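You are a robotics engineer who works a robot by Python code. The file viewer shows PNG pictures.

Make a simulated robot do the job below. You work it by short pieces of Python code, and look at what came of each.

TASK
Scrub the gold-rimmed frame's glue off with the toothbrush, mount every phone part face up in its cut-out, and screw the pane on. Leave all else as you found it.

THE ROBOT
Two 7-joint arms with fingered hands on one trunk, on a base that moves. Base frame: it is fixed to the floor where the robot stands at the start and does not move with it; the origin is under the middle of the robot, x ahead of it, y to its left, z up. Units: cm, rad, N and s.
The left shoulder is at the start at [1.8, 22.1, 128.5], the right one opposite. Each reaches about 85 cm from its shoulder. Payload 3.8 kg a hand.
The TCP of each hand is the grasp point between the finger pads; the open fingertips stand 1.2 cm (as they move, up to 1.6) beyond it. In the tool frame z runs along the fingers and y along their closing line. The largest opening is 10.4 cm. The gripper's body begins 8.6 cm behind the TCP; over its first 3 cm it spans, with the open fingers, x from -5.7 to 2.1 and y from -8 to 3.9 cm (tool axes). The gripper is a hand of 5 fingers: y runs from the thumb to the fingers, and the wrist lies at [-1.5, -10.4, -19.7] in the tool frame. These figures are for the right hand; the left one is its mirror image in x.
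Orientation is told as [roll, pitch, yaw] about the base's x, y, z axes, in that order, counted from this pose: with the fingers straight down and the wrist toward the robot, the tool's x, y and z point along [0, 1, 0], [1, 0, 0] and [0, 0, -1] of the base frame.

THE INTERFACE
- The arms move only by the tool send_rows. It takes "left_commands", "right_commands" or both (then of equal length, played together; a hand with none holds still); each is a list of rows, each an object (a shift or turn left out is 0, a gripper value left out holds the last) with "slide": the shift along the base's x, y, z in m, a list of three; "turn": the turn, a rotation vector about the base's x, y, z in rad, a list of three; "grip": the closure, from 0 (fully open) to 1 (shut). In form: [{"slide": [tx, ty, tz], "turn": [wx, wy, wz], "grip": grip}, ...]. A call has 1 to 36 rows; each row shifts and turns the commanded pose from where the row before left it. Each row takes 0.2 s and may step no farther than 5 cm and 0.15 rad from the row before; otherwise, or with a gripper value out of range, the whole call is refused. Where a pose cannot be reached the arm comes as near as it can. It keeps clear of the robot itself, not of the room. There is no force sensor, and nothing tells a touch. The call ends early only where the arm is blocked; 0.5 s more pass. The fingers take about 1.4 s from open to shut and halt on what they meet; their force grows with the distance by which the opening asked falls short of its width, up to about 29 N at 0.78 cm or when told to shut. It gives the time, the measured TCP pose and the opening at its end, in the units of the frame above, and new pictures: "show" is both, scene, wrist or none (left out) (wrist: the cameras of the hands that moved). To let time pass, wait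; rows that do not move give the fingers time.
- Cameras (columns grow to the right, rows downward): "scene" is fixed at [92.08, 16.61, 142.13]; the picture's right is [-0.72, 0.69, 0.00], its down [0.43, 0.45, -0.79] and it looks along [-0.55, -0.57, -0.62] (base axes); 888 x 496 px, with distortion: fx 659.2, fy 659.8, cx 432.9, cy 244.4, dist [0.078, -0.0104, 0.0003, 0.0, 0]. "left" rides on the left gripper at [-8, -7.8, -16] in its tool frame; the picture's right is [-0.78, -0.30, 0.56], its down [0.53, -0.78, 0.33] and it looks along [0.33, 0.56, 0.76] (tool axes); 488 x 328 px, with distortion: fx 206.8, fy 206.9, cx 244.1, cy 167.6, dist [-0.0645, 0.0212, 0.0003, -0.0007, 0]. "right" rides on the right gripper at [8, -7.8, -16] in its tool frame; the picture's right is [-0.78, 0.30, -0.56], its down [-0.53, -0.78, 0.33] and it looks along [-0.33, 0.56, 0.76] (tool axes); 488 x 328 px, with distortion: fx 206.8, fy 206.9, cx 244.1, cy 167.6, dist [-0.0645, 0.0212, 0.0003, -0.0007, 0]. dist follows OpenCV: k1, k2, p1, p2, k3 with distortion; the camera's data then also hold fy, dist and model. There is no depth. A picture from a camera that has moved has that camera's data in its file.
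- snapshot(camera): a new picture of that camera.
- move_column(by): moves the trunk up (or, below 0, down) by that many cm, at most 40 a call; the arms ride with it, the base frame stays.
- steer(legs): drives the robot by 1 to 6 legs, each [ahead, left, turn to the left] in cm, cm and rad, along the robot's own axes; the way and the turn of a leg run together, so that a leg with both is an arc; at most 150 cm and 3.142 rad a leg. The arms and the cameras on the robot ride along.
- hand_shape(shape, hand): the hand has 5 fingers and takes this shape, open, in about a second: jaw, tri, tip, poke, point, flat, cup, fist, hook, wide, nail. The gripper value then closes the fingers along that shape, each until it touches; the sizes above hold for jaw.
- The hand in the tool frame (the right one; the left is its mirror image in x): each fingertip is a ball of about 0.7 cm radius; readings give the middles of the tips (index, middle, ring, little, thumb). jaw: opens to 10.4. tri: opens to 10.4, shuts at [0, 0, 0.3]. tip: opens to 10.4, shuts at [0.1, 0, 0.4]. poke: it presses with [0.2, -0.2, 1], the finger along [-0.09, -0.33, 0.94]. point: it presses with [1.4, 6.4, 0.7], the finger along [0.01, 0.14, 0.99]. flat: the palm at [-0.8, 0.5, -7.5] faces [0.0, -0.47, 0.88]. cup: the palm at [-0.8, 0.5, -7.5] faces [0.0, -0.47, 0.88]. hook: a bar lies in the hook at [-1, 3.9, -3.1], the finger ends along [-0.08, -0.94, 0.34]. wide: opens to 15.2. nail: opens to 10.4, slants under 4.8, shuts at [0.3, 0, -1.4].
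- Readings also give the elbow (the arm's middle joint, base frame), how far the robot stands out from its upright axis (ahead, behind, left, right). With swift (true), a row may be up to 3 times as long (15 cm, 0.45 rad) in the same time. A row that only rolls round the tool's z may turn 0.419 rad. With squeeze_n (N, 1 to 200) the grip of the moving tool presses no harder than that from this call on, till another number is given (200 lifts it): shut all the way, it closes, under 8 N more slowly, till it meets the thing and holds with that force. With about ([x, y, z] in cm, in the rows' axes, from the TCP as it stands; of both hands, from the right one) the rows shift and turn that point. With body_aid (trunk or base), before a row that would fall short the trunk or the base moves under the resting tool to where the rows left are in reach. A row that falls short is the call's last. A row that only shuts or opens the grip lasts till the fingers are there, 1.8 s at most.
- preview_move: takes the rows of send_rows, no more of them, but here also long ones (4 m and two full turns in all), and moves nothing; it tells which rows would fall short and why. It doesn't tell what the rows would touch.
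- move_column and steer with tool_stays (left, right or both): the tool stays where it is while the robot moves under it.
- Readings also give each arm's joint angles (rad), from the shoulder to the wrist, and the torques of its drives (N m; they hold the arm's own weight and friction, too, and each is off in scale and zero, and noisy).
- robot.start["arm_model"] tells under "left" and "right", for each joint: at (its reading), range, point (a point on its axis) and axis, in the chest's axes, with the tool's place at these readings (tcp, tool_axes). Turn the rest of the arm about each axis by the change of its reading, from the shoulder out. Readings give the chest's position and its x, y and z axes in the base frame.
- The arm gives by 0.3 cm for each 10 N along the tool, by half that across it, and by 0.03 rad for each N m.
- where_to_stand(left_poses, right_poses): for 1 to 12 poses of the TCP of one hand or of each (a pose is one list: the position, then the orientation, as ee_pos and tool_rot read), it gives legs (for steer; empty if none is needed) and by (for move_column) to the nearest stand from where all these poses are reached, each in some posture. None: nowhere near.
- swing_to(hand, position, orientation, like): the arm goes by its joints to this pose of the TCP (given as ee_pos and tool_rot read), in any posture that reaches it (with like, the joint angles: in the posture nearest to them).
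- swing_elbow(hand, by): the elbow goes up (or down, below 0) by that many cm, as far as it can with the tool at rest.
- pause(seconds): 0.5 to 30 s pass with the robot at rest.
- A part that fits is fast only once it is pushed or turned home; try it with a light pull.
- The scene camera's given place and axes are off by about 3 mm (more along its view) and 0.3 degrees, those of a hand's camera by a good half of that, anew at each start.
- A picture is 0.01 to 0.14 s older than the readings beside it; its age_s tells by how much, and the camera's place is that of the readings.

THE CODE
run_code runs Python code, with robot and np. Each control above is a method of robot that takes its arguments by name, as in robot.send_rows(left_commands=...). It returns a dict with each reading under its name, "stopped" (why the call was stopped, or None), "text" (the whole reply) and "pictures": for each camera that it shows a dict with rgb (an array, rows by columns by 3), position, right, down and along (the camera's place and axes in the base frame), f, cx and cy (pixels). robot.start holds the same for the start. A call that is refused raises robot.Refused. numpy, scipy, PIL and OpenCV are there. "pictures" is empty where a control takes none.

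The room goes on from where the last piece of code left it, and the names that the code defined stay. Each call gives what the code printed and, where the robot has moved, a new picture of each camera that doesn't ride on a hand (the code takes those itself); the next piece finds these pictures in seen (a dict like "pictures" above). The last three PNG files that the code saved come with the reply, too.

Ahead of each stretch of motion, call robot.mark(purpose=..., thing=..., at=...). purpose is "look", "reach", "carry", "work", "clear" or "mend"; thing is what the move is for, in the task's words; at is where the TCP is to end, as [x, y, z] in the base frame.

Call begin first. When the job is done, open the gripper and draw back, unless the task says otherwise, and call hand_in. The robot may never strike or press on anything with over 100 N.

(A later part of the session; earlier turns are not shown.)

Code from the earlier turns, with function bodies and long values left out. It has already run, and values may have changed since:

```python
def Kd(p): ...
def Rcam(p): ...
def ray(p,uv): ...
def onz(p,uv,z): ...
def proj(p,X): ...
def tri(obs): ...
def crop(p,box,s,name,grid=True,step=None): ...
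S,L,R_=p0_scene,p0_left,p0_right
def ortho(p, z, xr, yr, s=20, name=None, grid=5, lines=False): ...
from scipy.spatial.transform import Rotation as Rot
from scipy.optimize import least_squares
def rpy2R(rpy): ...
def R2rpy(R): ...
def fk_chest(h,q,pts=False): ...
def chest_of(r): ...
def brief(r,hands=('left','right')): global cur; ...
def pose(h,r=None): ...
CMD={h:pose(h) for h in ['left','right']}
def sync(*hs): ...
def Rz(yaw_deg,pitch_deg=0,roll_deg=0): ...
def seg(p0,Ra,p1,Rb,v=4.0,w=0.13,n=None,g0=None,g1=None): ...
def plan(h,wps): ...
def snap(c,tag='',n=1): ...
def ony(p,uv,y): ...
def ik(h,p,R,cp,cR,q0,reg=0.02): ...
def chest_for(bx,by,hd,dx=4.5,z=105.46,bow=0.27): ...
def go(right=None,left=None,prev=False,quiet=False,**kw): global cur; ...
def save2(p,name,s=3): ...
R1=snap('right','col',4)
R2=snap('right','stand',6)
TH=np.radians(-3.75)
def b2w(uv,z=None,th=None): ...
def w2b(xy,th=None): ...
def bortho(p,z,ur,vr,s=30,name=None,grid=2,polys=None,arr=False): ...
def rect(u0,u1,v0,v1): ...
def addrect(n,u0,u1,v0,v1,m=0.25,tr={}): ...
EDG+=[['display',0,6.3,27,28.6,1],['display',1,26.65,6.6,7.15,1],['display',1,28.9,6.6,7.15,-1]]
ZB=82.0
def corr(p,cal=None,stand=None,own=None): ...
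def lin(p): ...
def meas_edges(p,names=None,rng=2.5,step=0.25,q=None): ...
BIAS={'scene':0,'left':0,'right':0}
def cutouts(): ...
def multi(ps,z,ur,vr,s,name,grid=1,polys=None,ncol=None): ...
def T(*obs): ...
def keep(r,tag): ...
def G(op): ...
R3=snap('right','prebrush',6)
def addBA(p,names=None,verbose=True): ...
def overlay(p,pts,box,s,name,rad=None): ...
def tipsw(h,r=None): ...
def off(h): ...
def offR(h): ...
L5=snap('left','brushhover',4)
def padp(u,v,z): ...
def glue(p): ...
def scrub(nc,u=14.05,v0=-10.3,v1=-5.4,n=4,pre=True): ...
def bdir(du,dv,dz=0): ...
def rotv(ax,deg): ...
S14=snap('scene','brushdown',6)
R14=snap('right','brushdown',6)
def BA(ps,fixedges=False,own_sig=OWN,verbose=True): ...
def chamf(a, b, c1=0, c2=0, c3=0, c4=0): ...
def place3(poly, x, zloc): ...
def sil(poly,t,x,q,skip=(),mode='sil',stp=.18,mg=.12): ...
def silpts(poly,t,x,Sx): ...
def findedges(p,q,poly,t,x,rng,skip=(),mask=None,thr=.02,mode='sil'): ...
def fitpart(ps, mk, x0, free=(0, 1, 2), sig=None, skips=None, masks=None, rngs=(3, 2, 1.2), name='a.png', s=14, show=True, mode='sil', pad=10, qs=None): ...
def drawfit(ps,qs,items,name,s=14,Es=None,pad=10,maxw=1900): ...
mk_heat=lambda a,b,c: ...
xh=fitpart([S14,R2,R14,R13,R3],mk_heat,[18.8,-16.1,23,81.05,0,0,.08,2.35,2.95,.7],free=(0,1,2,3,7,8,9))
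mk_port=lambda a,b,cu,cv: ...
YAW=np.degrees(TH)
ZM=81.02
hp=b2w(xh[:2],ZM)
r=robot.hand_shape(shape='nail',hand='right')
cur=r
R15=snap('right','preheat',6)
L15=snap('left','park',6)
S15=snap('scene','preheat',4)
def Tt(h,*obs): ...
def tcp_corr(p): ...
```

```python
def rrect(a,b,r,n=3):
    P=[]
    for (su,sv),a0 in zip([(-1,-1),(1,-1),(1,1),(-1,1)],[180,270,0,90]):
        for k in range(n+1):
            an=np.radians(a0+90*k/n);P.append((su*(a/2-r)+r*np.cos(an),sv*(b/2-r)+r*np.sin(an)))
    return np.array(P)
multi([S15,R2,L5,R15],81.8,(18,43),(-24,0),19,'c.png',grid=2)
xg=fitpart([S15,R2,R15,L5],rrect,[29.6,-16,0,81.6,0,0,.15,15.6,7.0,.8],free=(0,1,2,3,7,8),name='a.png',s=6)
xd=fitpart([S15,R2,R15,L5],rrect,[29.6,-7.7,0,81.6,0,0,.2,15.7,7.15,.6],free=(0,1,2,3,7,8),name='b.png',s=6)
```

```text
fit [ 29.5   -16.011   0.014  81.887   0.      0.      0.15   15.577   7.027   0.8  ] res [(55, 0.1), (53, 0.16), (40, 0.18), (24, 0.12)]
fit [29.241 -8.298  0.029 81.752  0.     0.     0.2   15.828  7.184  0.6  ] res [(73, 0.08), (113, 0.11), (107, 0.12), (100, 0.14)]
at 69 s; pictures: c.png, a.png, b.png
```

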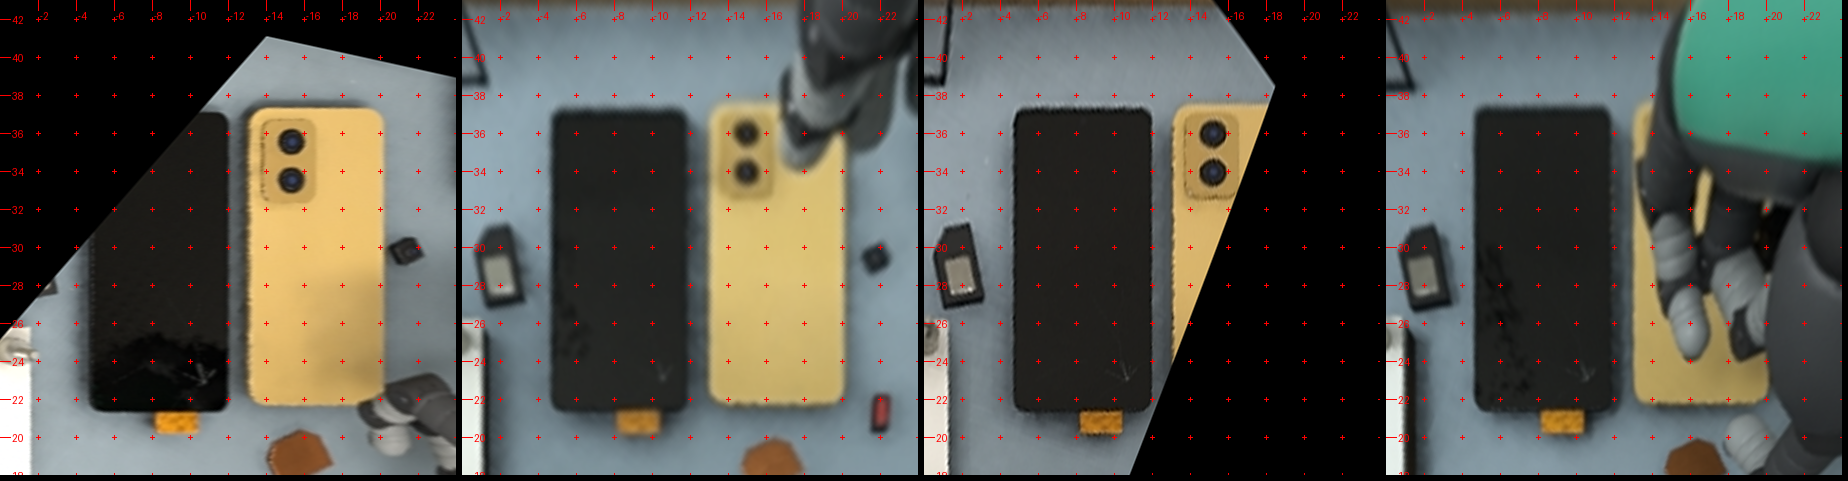

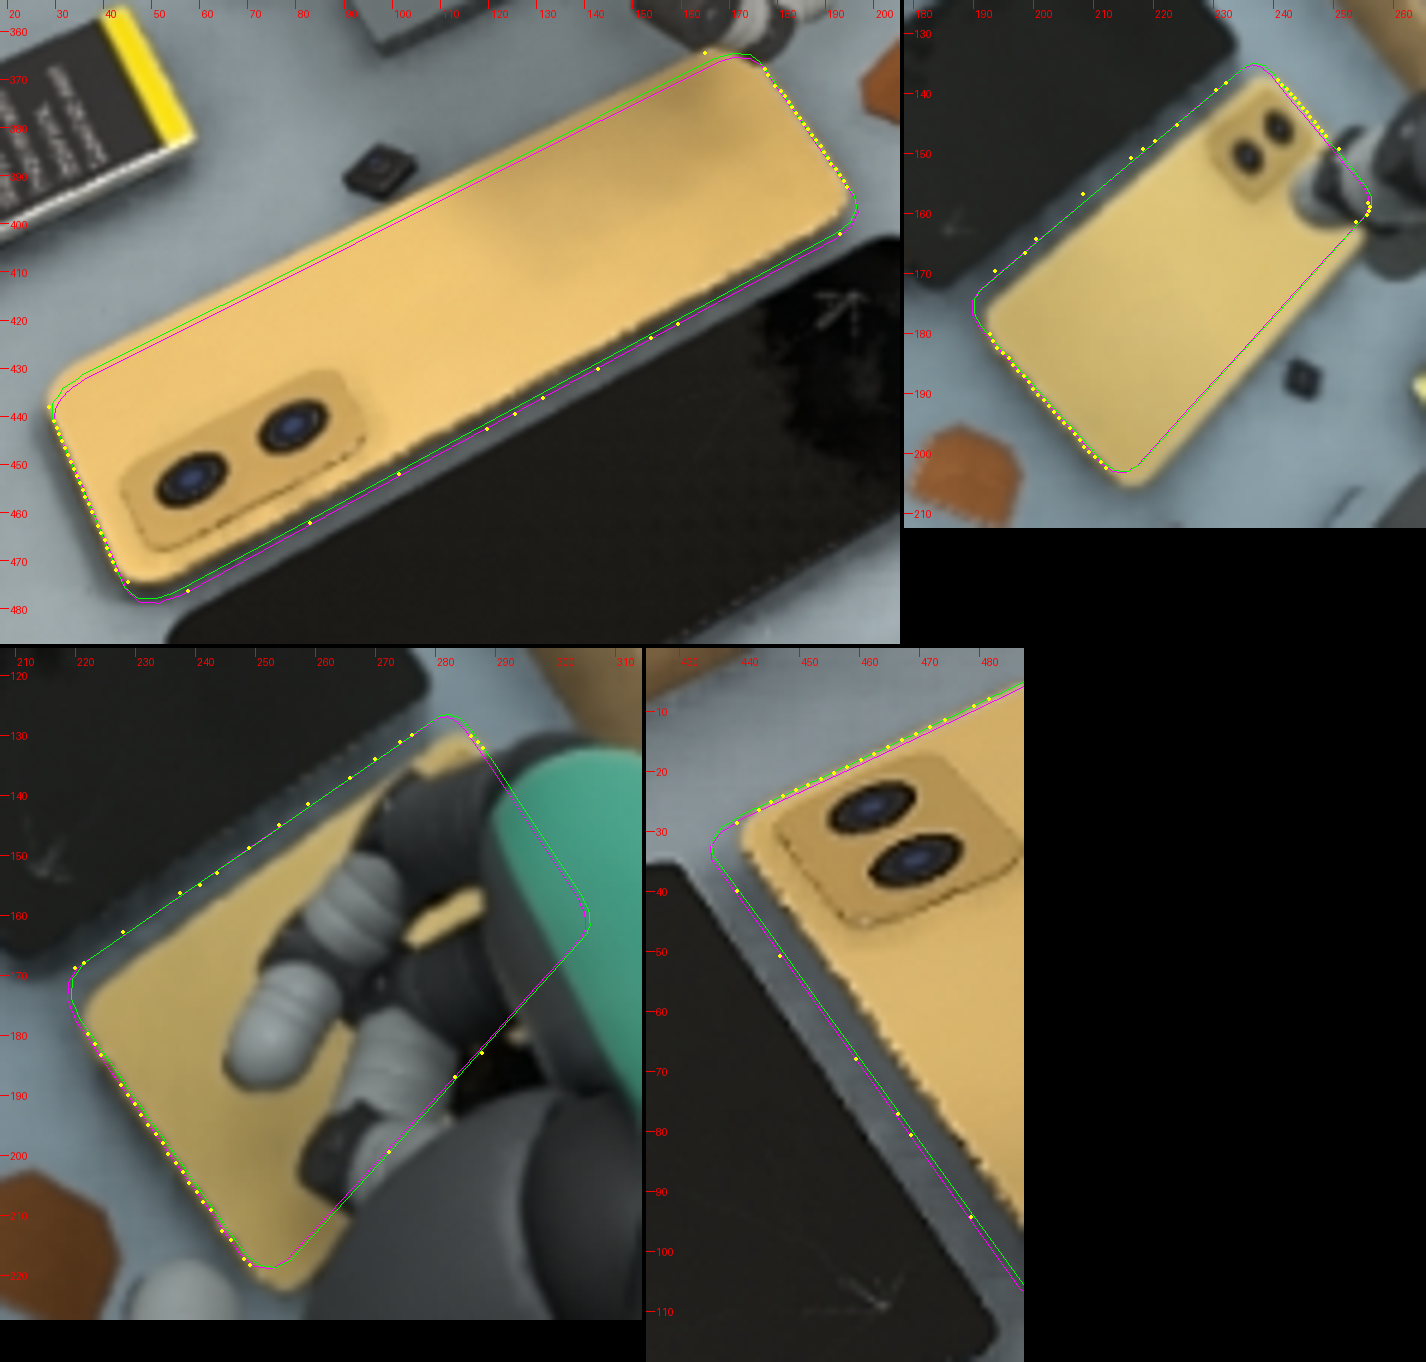

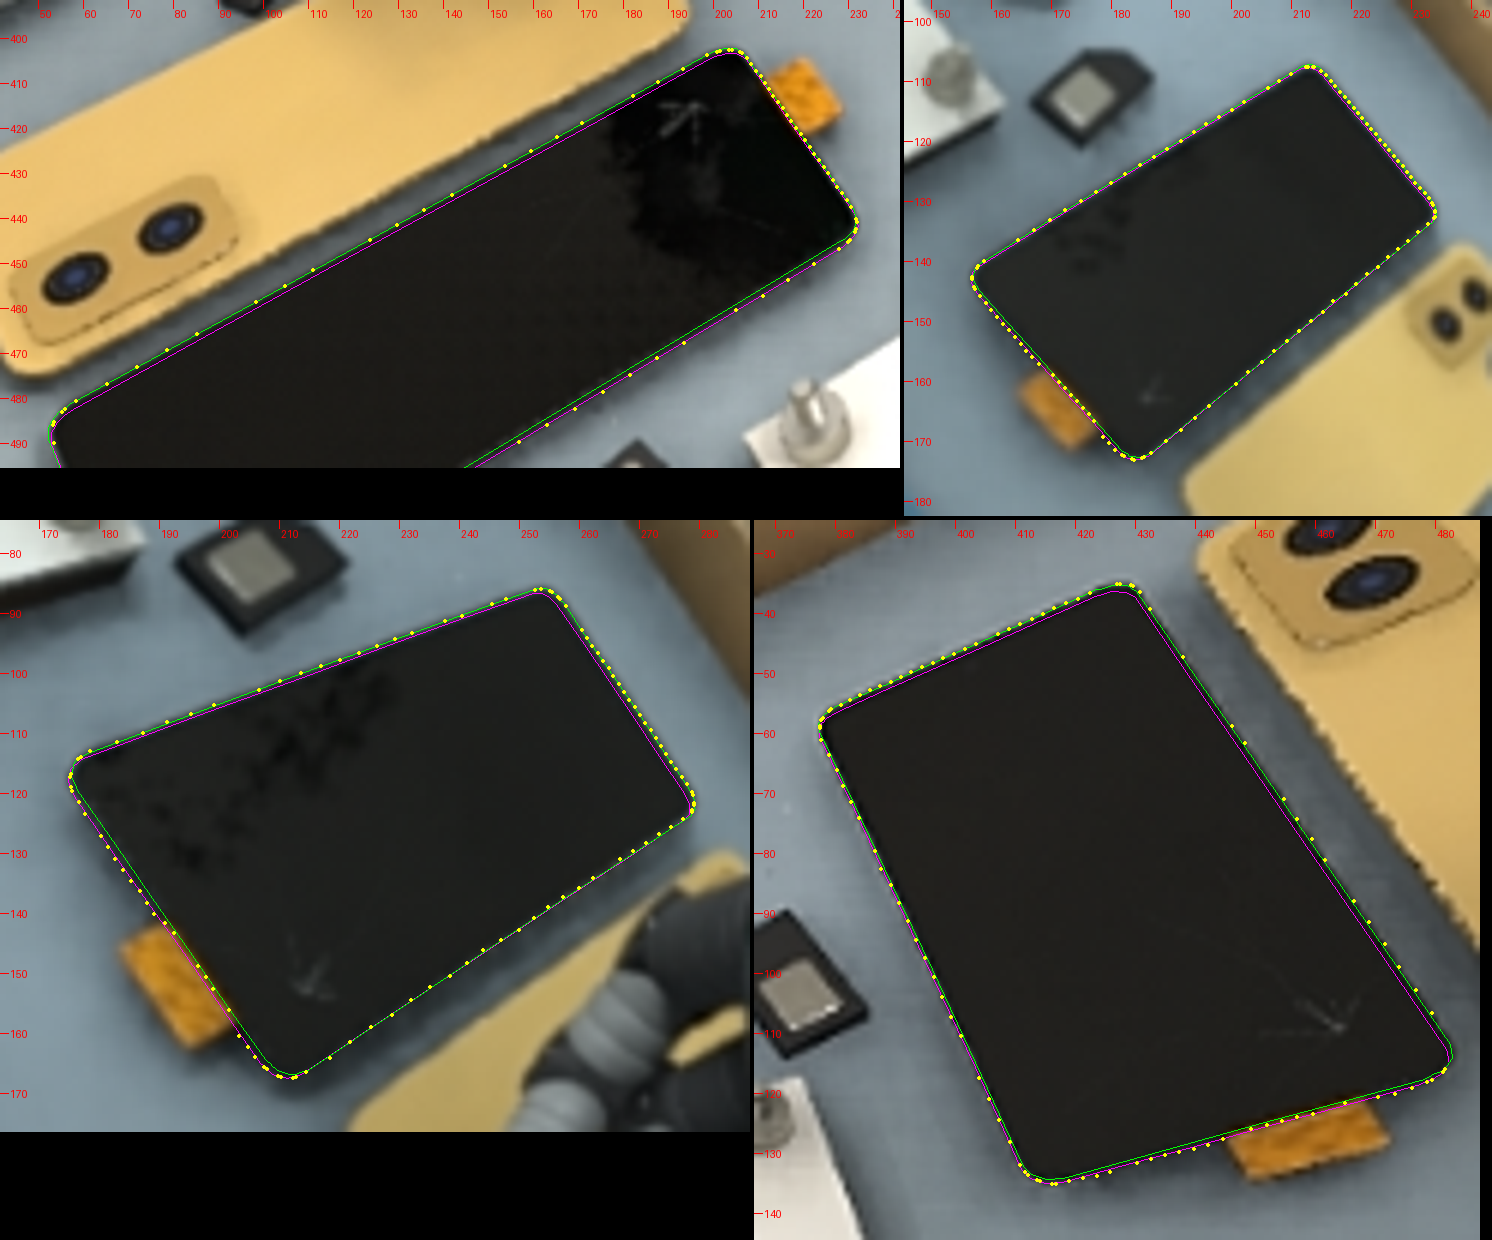

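```python
xg=fitpart([S15,R2,R15,L5],rrect,[29.5,-16.55,0,81.75,0,0,.15,15.6,7.0,.8],free=(0,1,2,3,7,8),name='a.png',s=5)
mk_rect=lambda a,b: chamf(a,b)
multi([S15,R2,R_,L15],81.4,(10,43),(-35,-18),27,'b.png',grid=2)
multi([L5,R2,R15,L15],81.4,(26,42),(-6,24),30,'c.png',grid=2,ncol=2)
```

```text
fit [ 29.501 -16.52   -0.084  81.878   0.      0.      0.15   15.573   6.933   0.8  ] res [(96, 0.12), (94, 0.18), (63, 0.13), (39, 0.1)]
Traceback (most recent call last):
  File "code38", line 4, in <module>
    multi([S15,R2,R_,L15],81.4,(10,43),(-35,-18),27,'b.png',grid=2)
    ~~~~~^^^^^^^^^^^^^^^^^^^^^^^^^^^^^^^^^^^^^^^^^^^^^^^^^^^^^^^^^^
  File "code14", line 4, in multi
    ims=[bortho(corr(p),z,ur,vr,s,None,grid,polys) for p in ps]
                ~~~~^^^
  File "code13", line 32, in corr
    cal=CAL[p['cam']] if cal is None else cal
            ~^^^^^^^
KeyError: 'cam'
at 69 s; pictures: a.png
```

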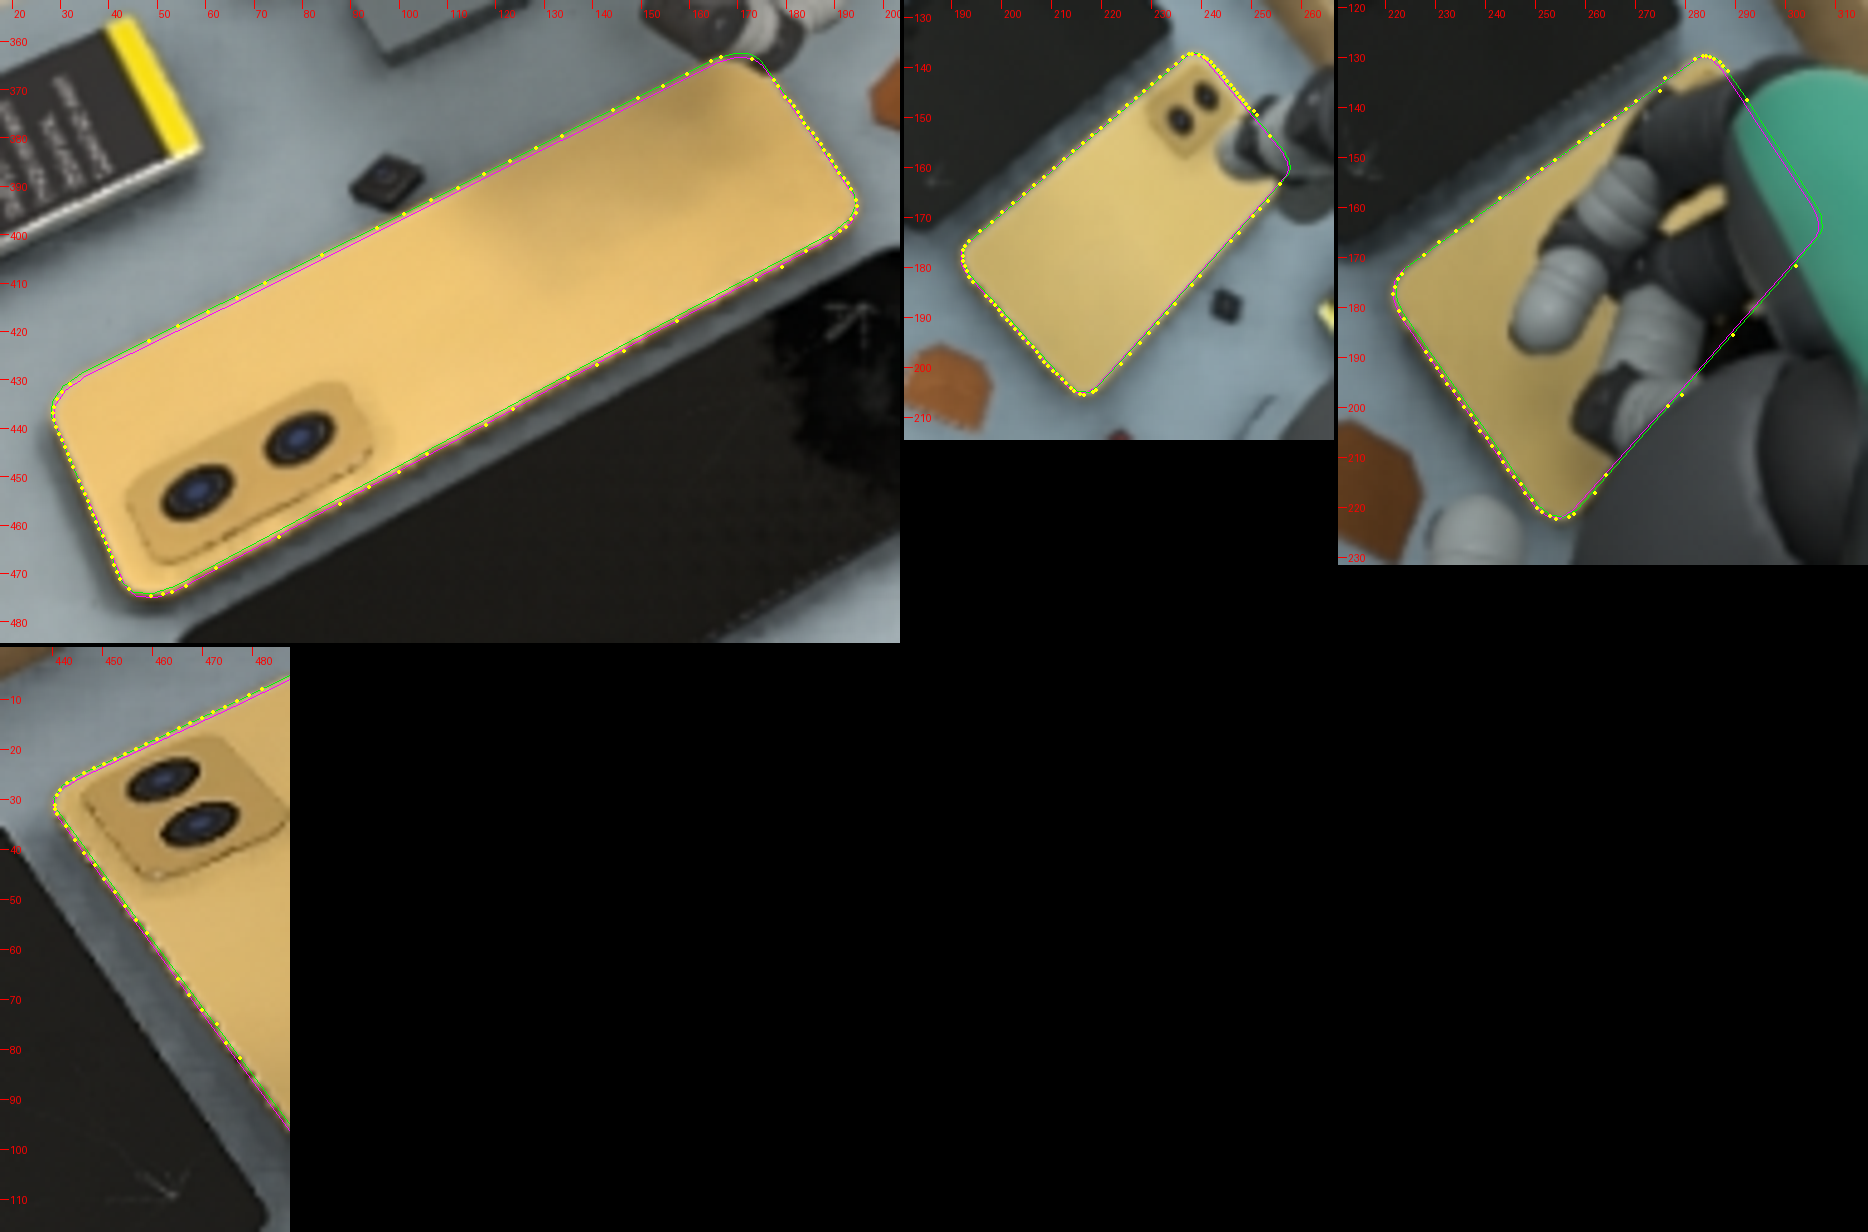

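```python
multi([S14,R2,R1,L15],81.4,(10,43),(-35,-18),27,'b.png',grid=2)
multi([L5,R2,R15,L15],81.4,(26,42),(-6,24),30,'c.png',grid=2,ncol=2)
crop(R15,(0,0,488,328),3.4,'a.png')
```

```text
at 69 s; pictures: b.png, c.png, a.png
```

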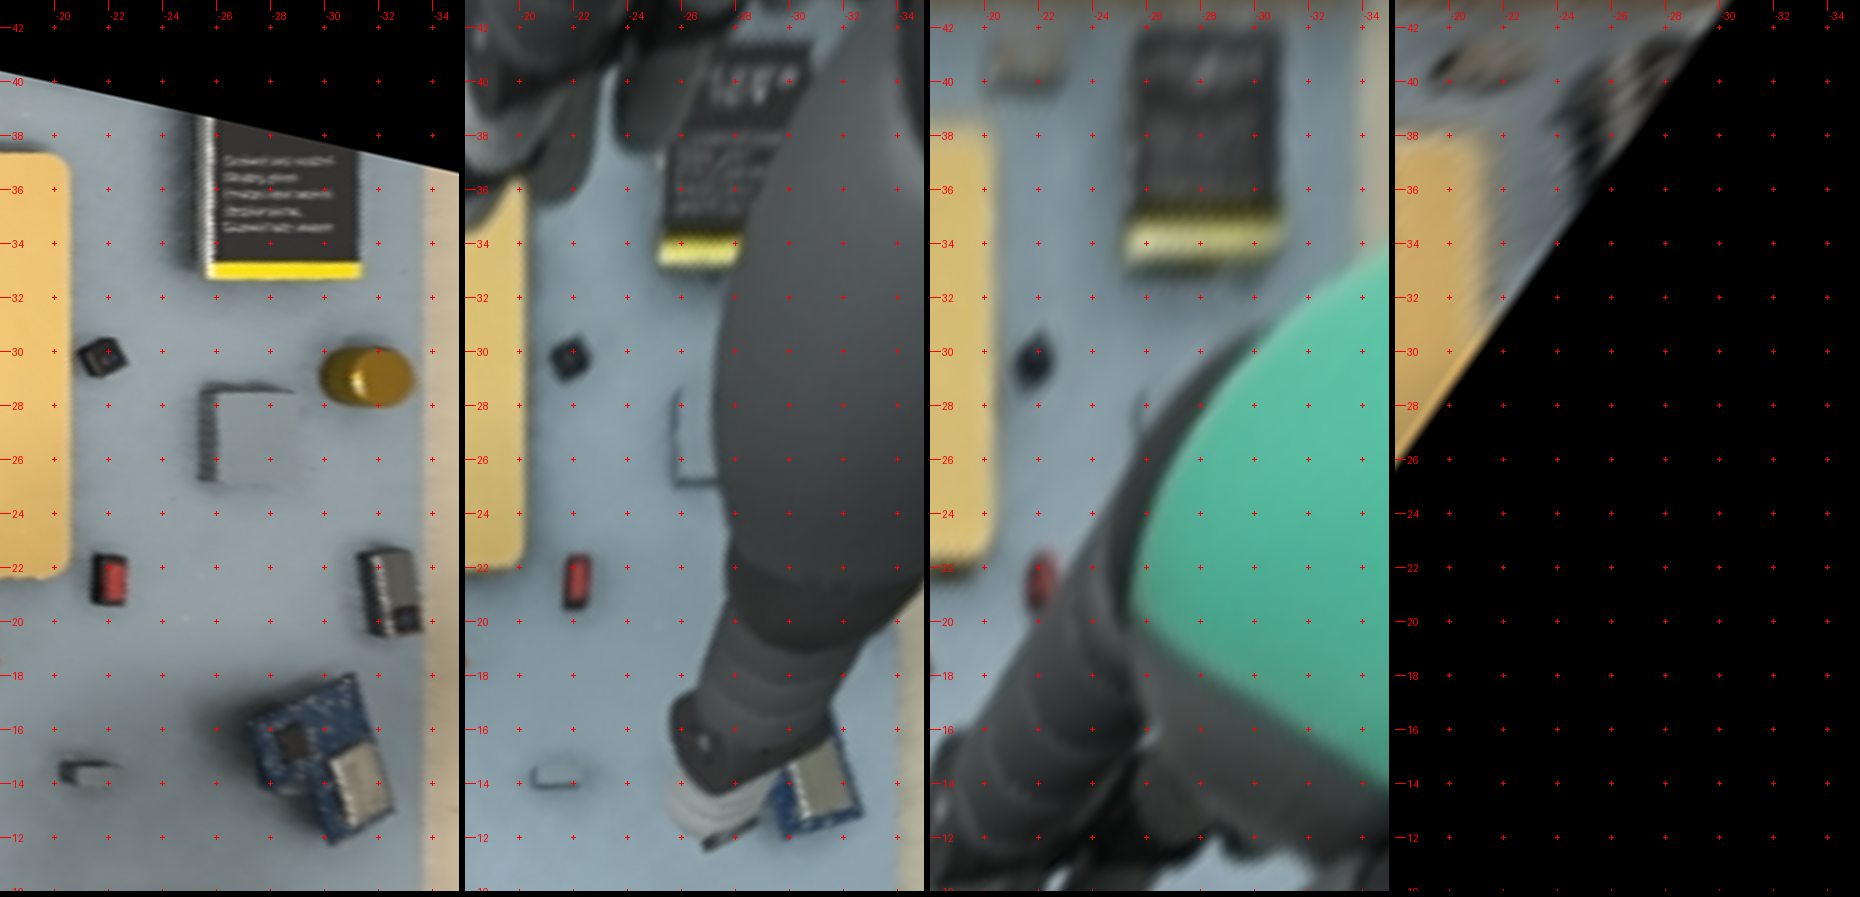

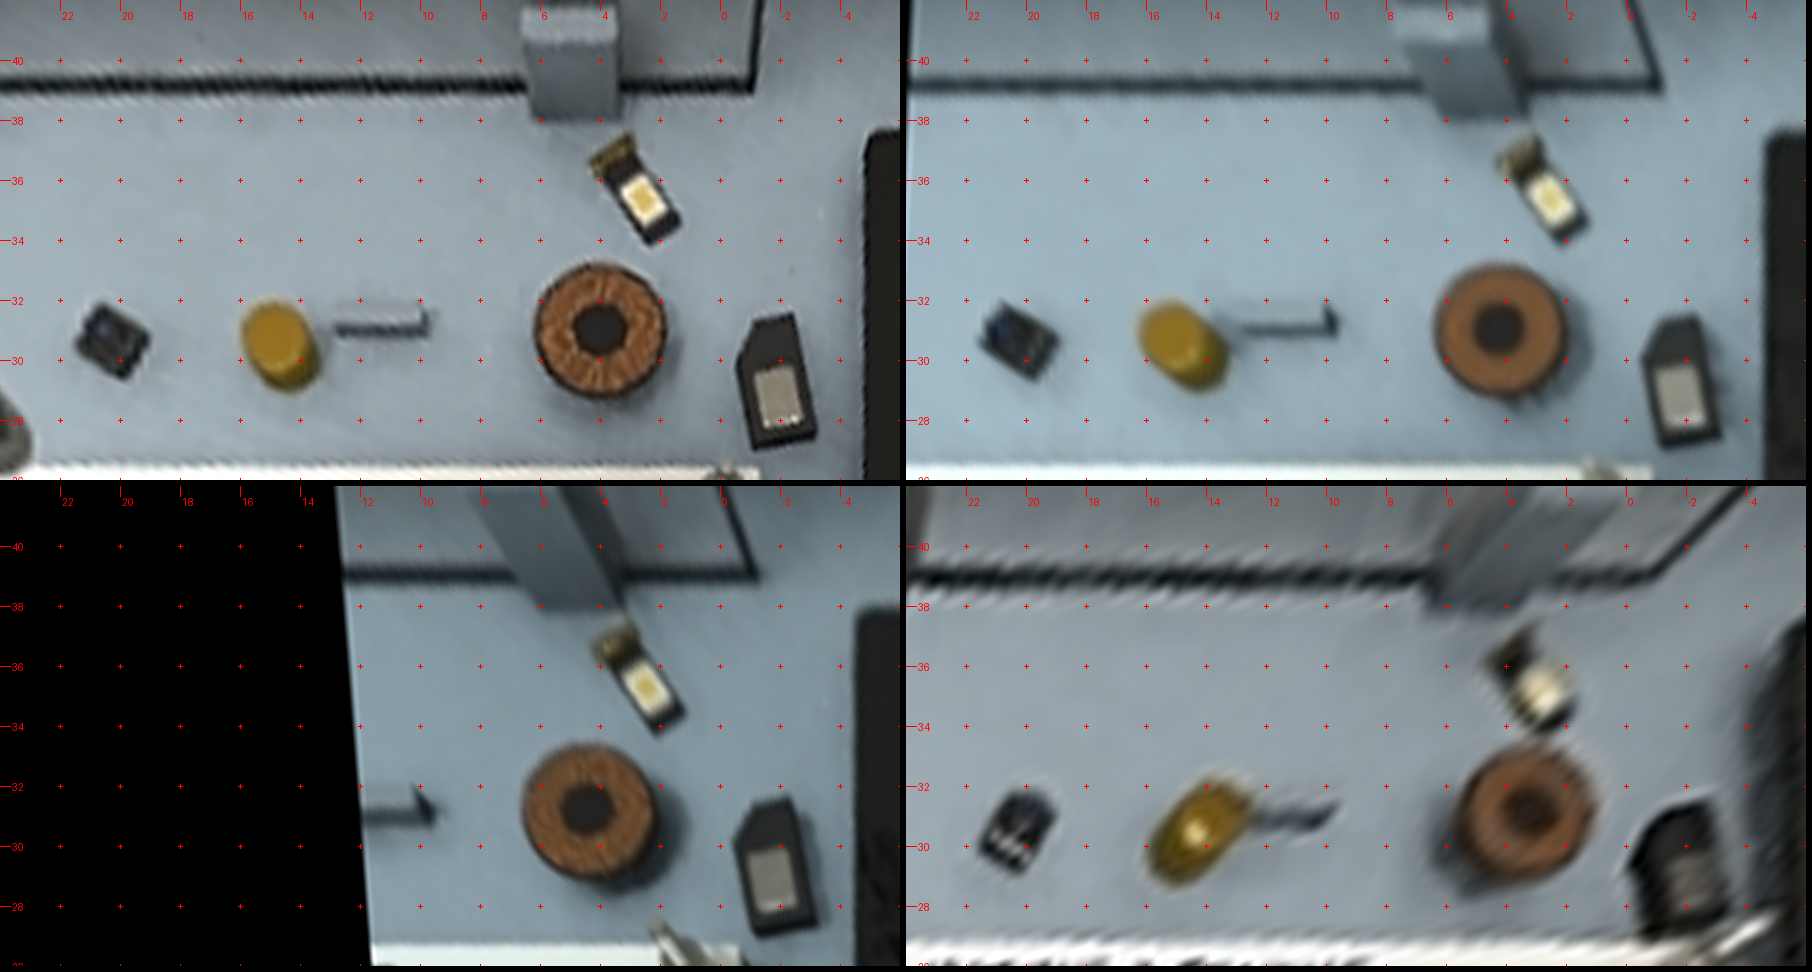

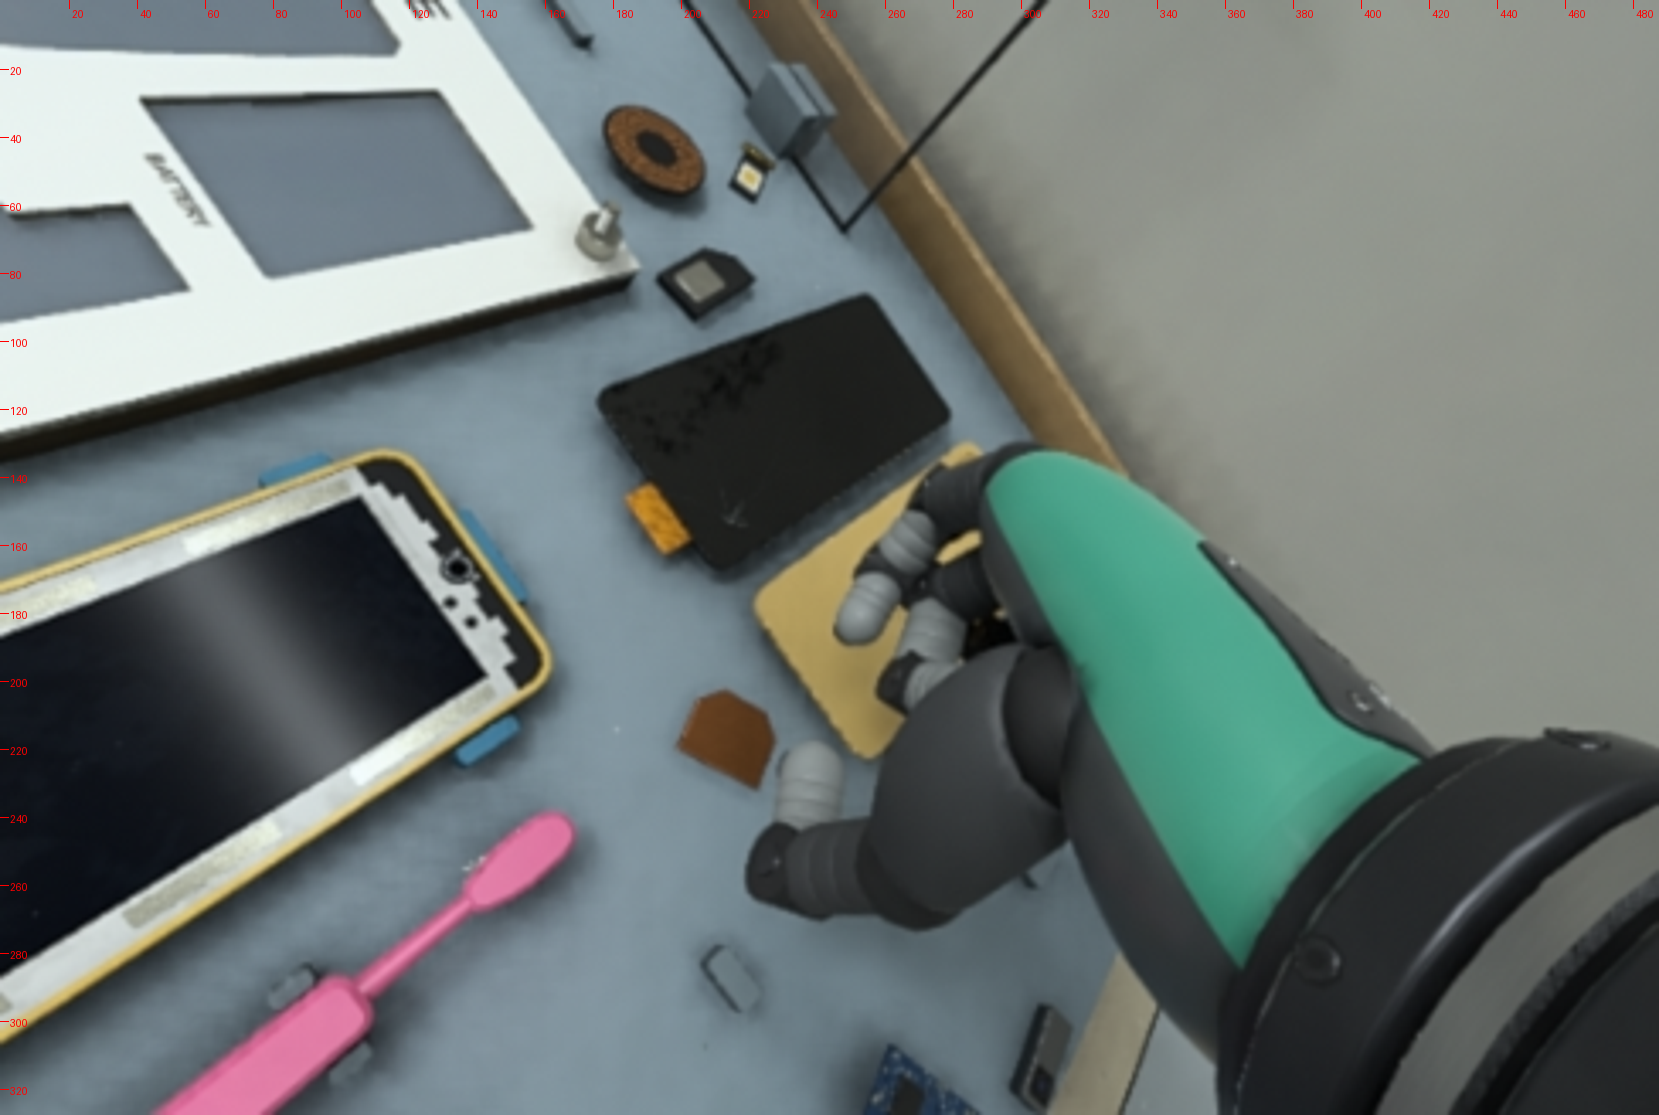

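```python
OFF=np.array([0.17,-0.08,0.0])
def tipmid(h='right'):
    t=np.array(cur[h+'_fingertips']);return (t[0]+t[4])/2
def cmd_for(X,R,m): return np.array(X)-R@m-OFF
def localize(p,names=None,rngs=(3,1.5),verbose=True,sig=(0.08,0.002)):
    ax=np.array([e[1] for e in EDG]);sg=np.array([e[5] for e in EDG]);E0=np.array([e[2] for e in EDG])
    for rg in rngs:
        E=meas_edges(p,names,rng=rg);p['E']=E
        if len(E)<10: print('few edges');return
        k=E[:,0].astype(int)
        def res(o):
            b=w2b(onz(corr(p,own=o),E[:,1:3],ZB))
            return ((b[np.arange(len(k)),ax[k]]-E0[k])*sg[k]*E[:,3]-BIAS[p['cam']])
        so=least_squares(lambda o:np.r_[np.arcsinh(res(o)/.3),o/([sig[0]]*3+[sig[1]]*3)],p.get('own',np.zeros(6)),x_scale=[.1]*3+[.002]*3,loss='soft_l1')
        p['own']=so.x
    if verbose: print('loc',p['cam'],len(E),'res %.2f'%np.median(np.abs(res(so.x))),so.x[:3],np.degrees(so.x[3:]))
xh=fitpart([S15,R2,R14,R15,R3],mk_heat,xh,free=(0,1,2,3,7,8,9),show=False)
YAW=np.degrees(TH)
Rh=Rz(YAW+xh[2]+90)
X=place3(np.array([[-.15,0]]),xh,0)[0][0]
m=np.array([.2,-.04,-1.57])
X[2]=ZM+1.7
go(right=[dict(p=cmd_for(X+[0,0,1.5],Rh,m),R=Rh,g0=G(3.5),g=G(4.0),w=.3),dict(p=cmd_for(X,Rh,m),v=.8)],swift=False) if False else None
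rows,end=plan('right',[dict(p=cmd_for(X+[0,0,1.5],Rh,m),R=Rh,g0=G(3.5),g=G(4.0),w=.145),dict(p=cmd_for(X,Rh,m),v=.8)])
print(robot.preview_move(right_commands=rows)['text'])
```

```text
fit [ 18.831 -16.291  25.968  81.061   0.      0.      0.08    2.46    3.05    0.719] res [(41, 0.09), (36, 0.08), (45, 0.12), (42, 0.11), (31, 0.17)]
every row is in reach
right fingertips at the last pose, as now bent (base frame): [[73.2, -38.9, 82.7], [75.2, -40.7, 86.0], [76.8, -40.4, 86.9], [77.8, -40.1, 87.5], [74.8, -42.7, 82.7]]
at 69 s; pictures: scene
```

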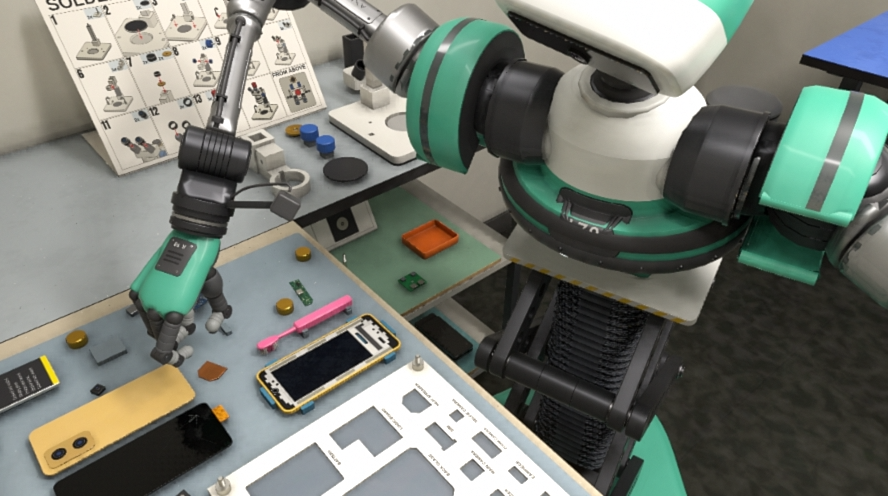

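```python
print('middle DIP',Tt('right',(R15,(263.5,198)),(S15,(192,327))))
go(right=[dict(p=cmd_for(X+[0,0,1.6],Rh,m),R=Rh,g0=G(3.5),g=G(4.0),w=.145),dict(p=cmd_for(X,Rh,m),v=.8)])
print(cur['right_fingertips'])
R16=snap('right','heat1',6);S16=snap('scene','heat1',4)
localize(R16)
x1=fitpart([R16],mk_heat,xh,name='b.png')
overlay(R16,tipsw('right'),(170,130,330,290),7,'a.png',.6)
overlay(S16,tipsw('right'),(150,300,280,420),9,'c.png',.6)
print(w2b(tipsw('right')[[0,4]]),tipsw('right')[[0,4],2])
```

```text
middle DIP (array([-0.369,  0.381, -3.39 ]), [0.04, 0.04])
right t 71.8 pos [ 74.21 -40.75  81.08] err [ 0.19 -0.13 -0.07] rpy [  0.1  -0.1 111.8] open 4.09 elbow [49.61, -62.78, 94.57] q [0.869, 1.134, -0.433, 1.63, 1.866, -1.681, -1.349] chest [24.55, -19.48, 105.36]
[[0.3, 2.76, -1.42], [-0.84, -0.37, -4.75], [-2.51, -0.74, -5.64], [-3.66, -0.87, -6.22], [0.22, -2.71, -1.48]]
loc right 365 res 0.08 [ 0.053  0.044 -0.058] [-0.185 -0.119 -0.012]
fit [ 18.878 -16.238  23.484  81.061   0.      0.      0.08    2.46    3.05    0.719] res [(36, 0.12)]
[[ 17.416 -13.928]
 [ 19.865 -18.82 ]] [82.506 82.555]
at 72 s; pictures: scene, b.png, a.png, c.png
```

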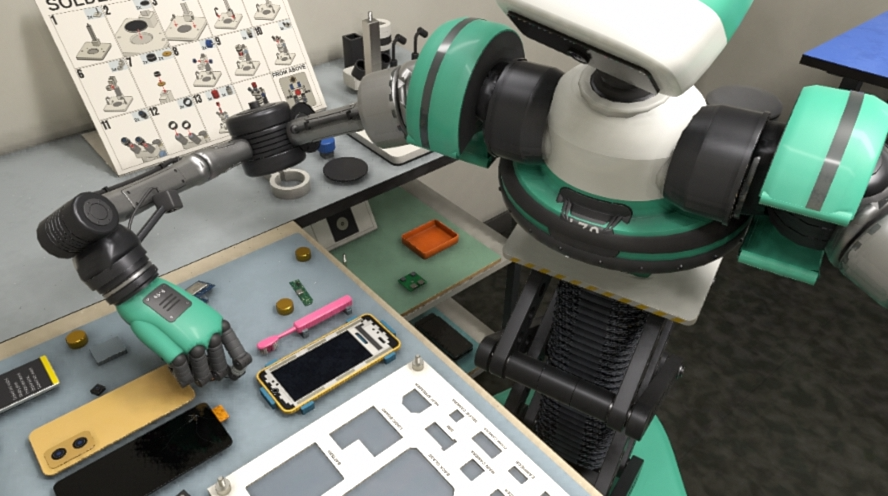

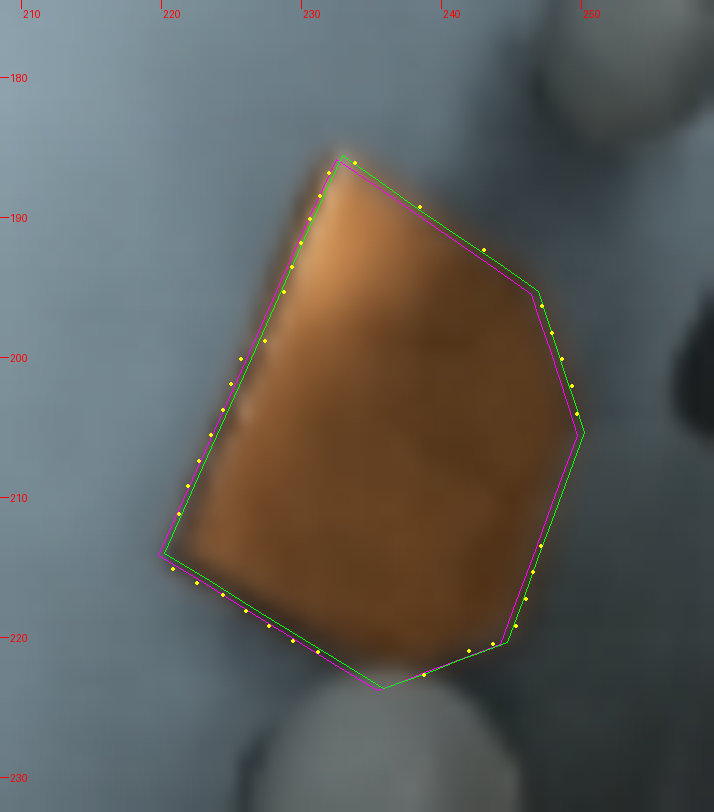

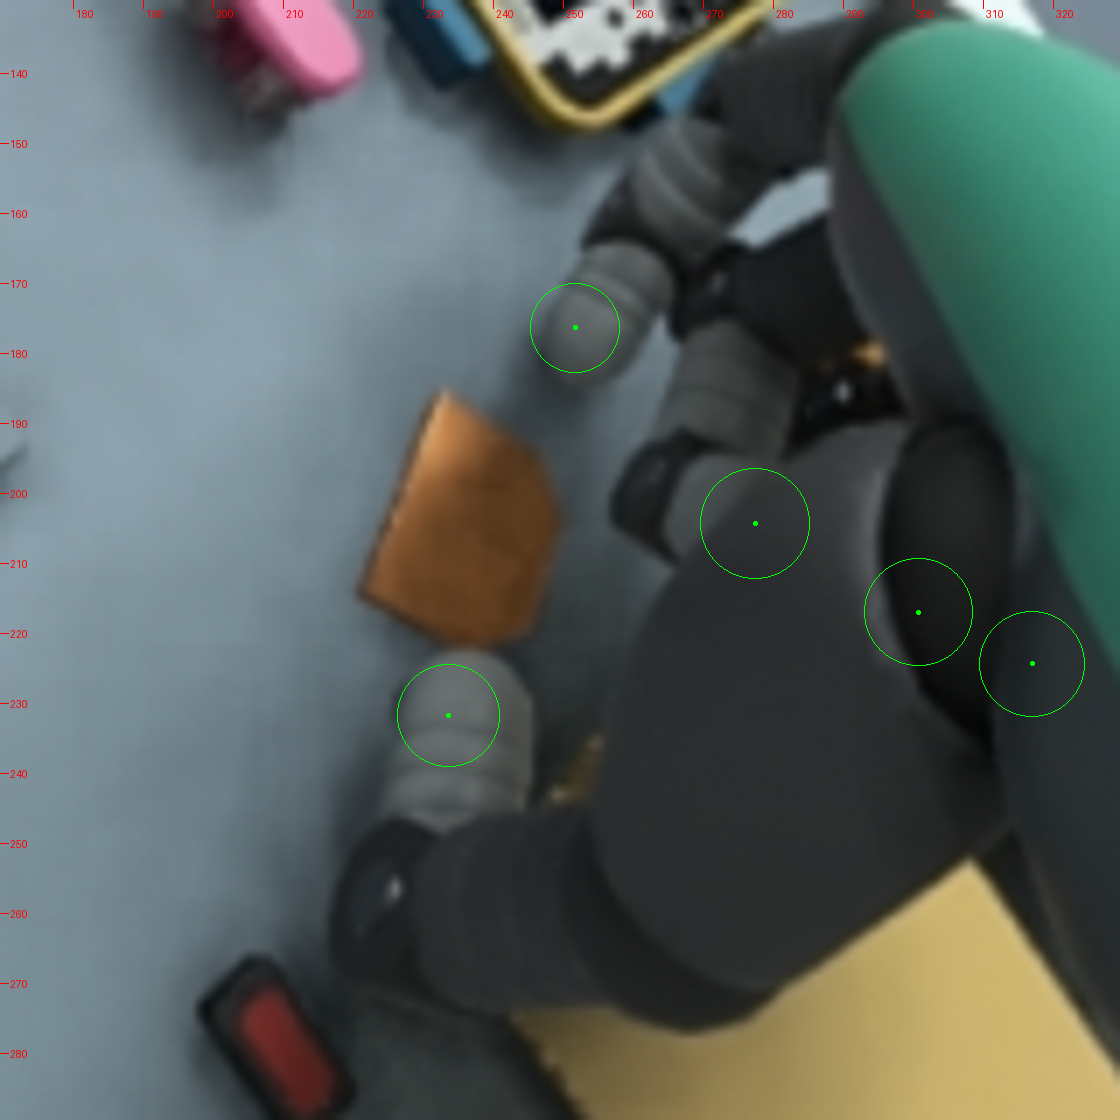

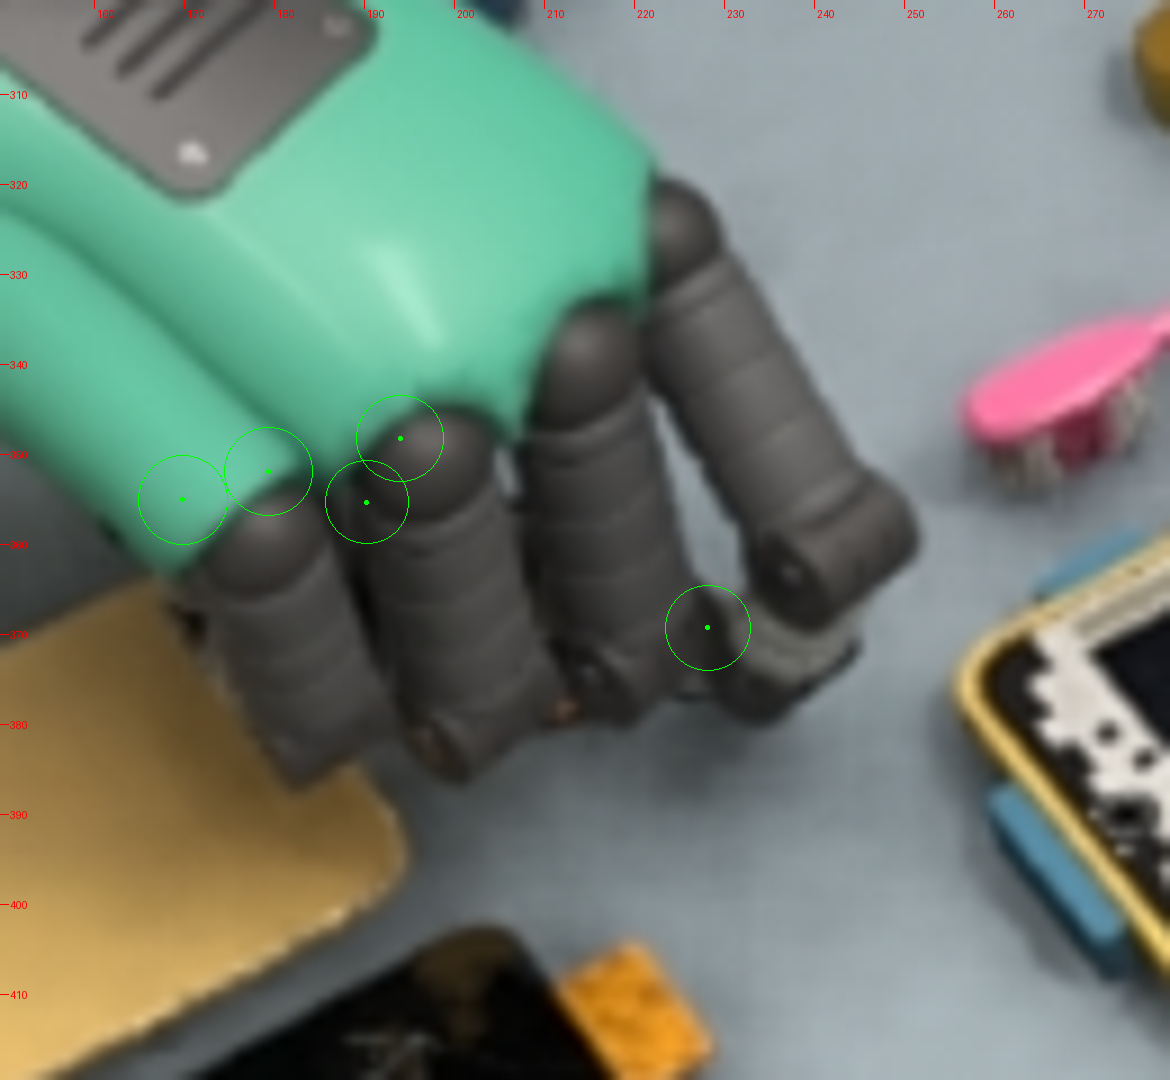

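```python
def rel(d,h='right',R=None,**kw):
    kw2={k:kw.pop(k) for k in ('v','n','g','g0','w') if k in kw}
    w=dict(p=CMD[h][0]+np.array(d,float),**kw2)
    if R is not None: w['R']=R@CMD[h][1]
    return go(**{h:[w]},**kw)
rel(bdir(0.03,0.05,-0.8),v=.4);print(cur['right_fingertips'],tipsw('right')[[0,4],2],cur['right_joint torques'])
rel([0,0,-0.22],v=.4);print(cur['right_fingertips'],tipsw('right')[[0,4],2],cur['right_joint torques'])
R17=snap('right','heat2',6);localize(R17)
overlay(R17,tipsw('right'),(190,140,300,280),8,'a.png',.6)
```

```text
right t 72.6 pos [ 74.2  -40.48  80.31] err [ 0.15  0.09 -0.04] rpy [  0.1  -0.1 111.8] open 4.04 elbow [49.58, -62.62, 94.14] q [0.857, 1.131, -0.436, 1.627, 1.859, -1.669, -1.36] chest [24.56, -19.48, 105.36]
[[0.3, 2.76, -1.42], [-0.84, -0.37, -4.75], [-2.51, -0.74, -5.64], [-3.66, -0.87, -6.22], [0.22, -2.71, -1.48]] [81.736 81.785] [8.98, 8.22, 7.33, 2.44, 0.56, 0.18, -0.02]
right t 73.3 pos [ 74.15 -40.63  80.18] err [ 0.1  -0.06  0.05] rpy [ -0.1  -0.2 111.8] open 4.09 elbow [49.52, -62.75, 94.33] q [0.855, 1.129, -0.436, 1.625, 1.859, -1.667, -1.363] chest [24.51, -19.47, 105.36]
[[0.17, 2.7, -1.48], [-0.84, -0.37, -4.75], [-2.51, -0.74, -5.64], [-3.66, -0.87, -6.22], [0.16, -2.84, -1.5]] [81.671 81.668] [8.39, 8.36, 6.68, 2.13, 0.2, 0.35, -0.08]
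loc right 359 res 0.08 [ 0.092  0.069 -0.02 ] [0.046 0.046 0.023]
at 73 s; pictures: scene, a.png
```

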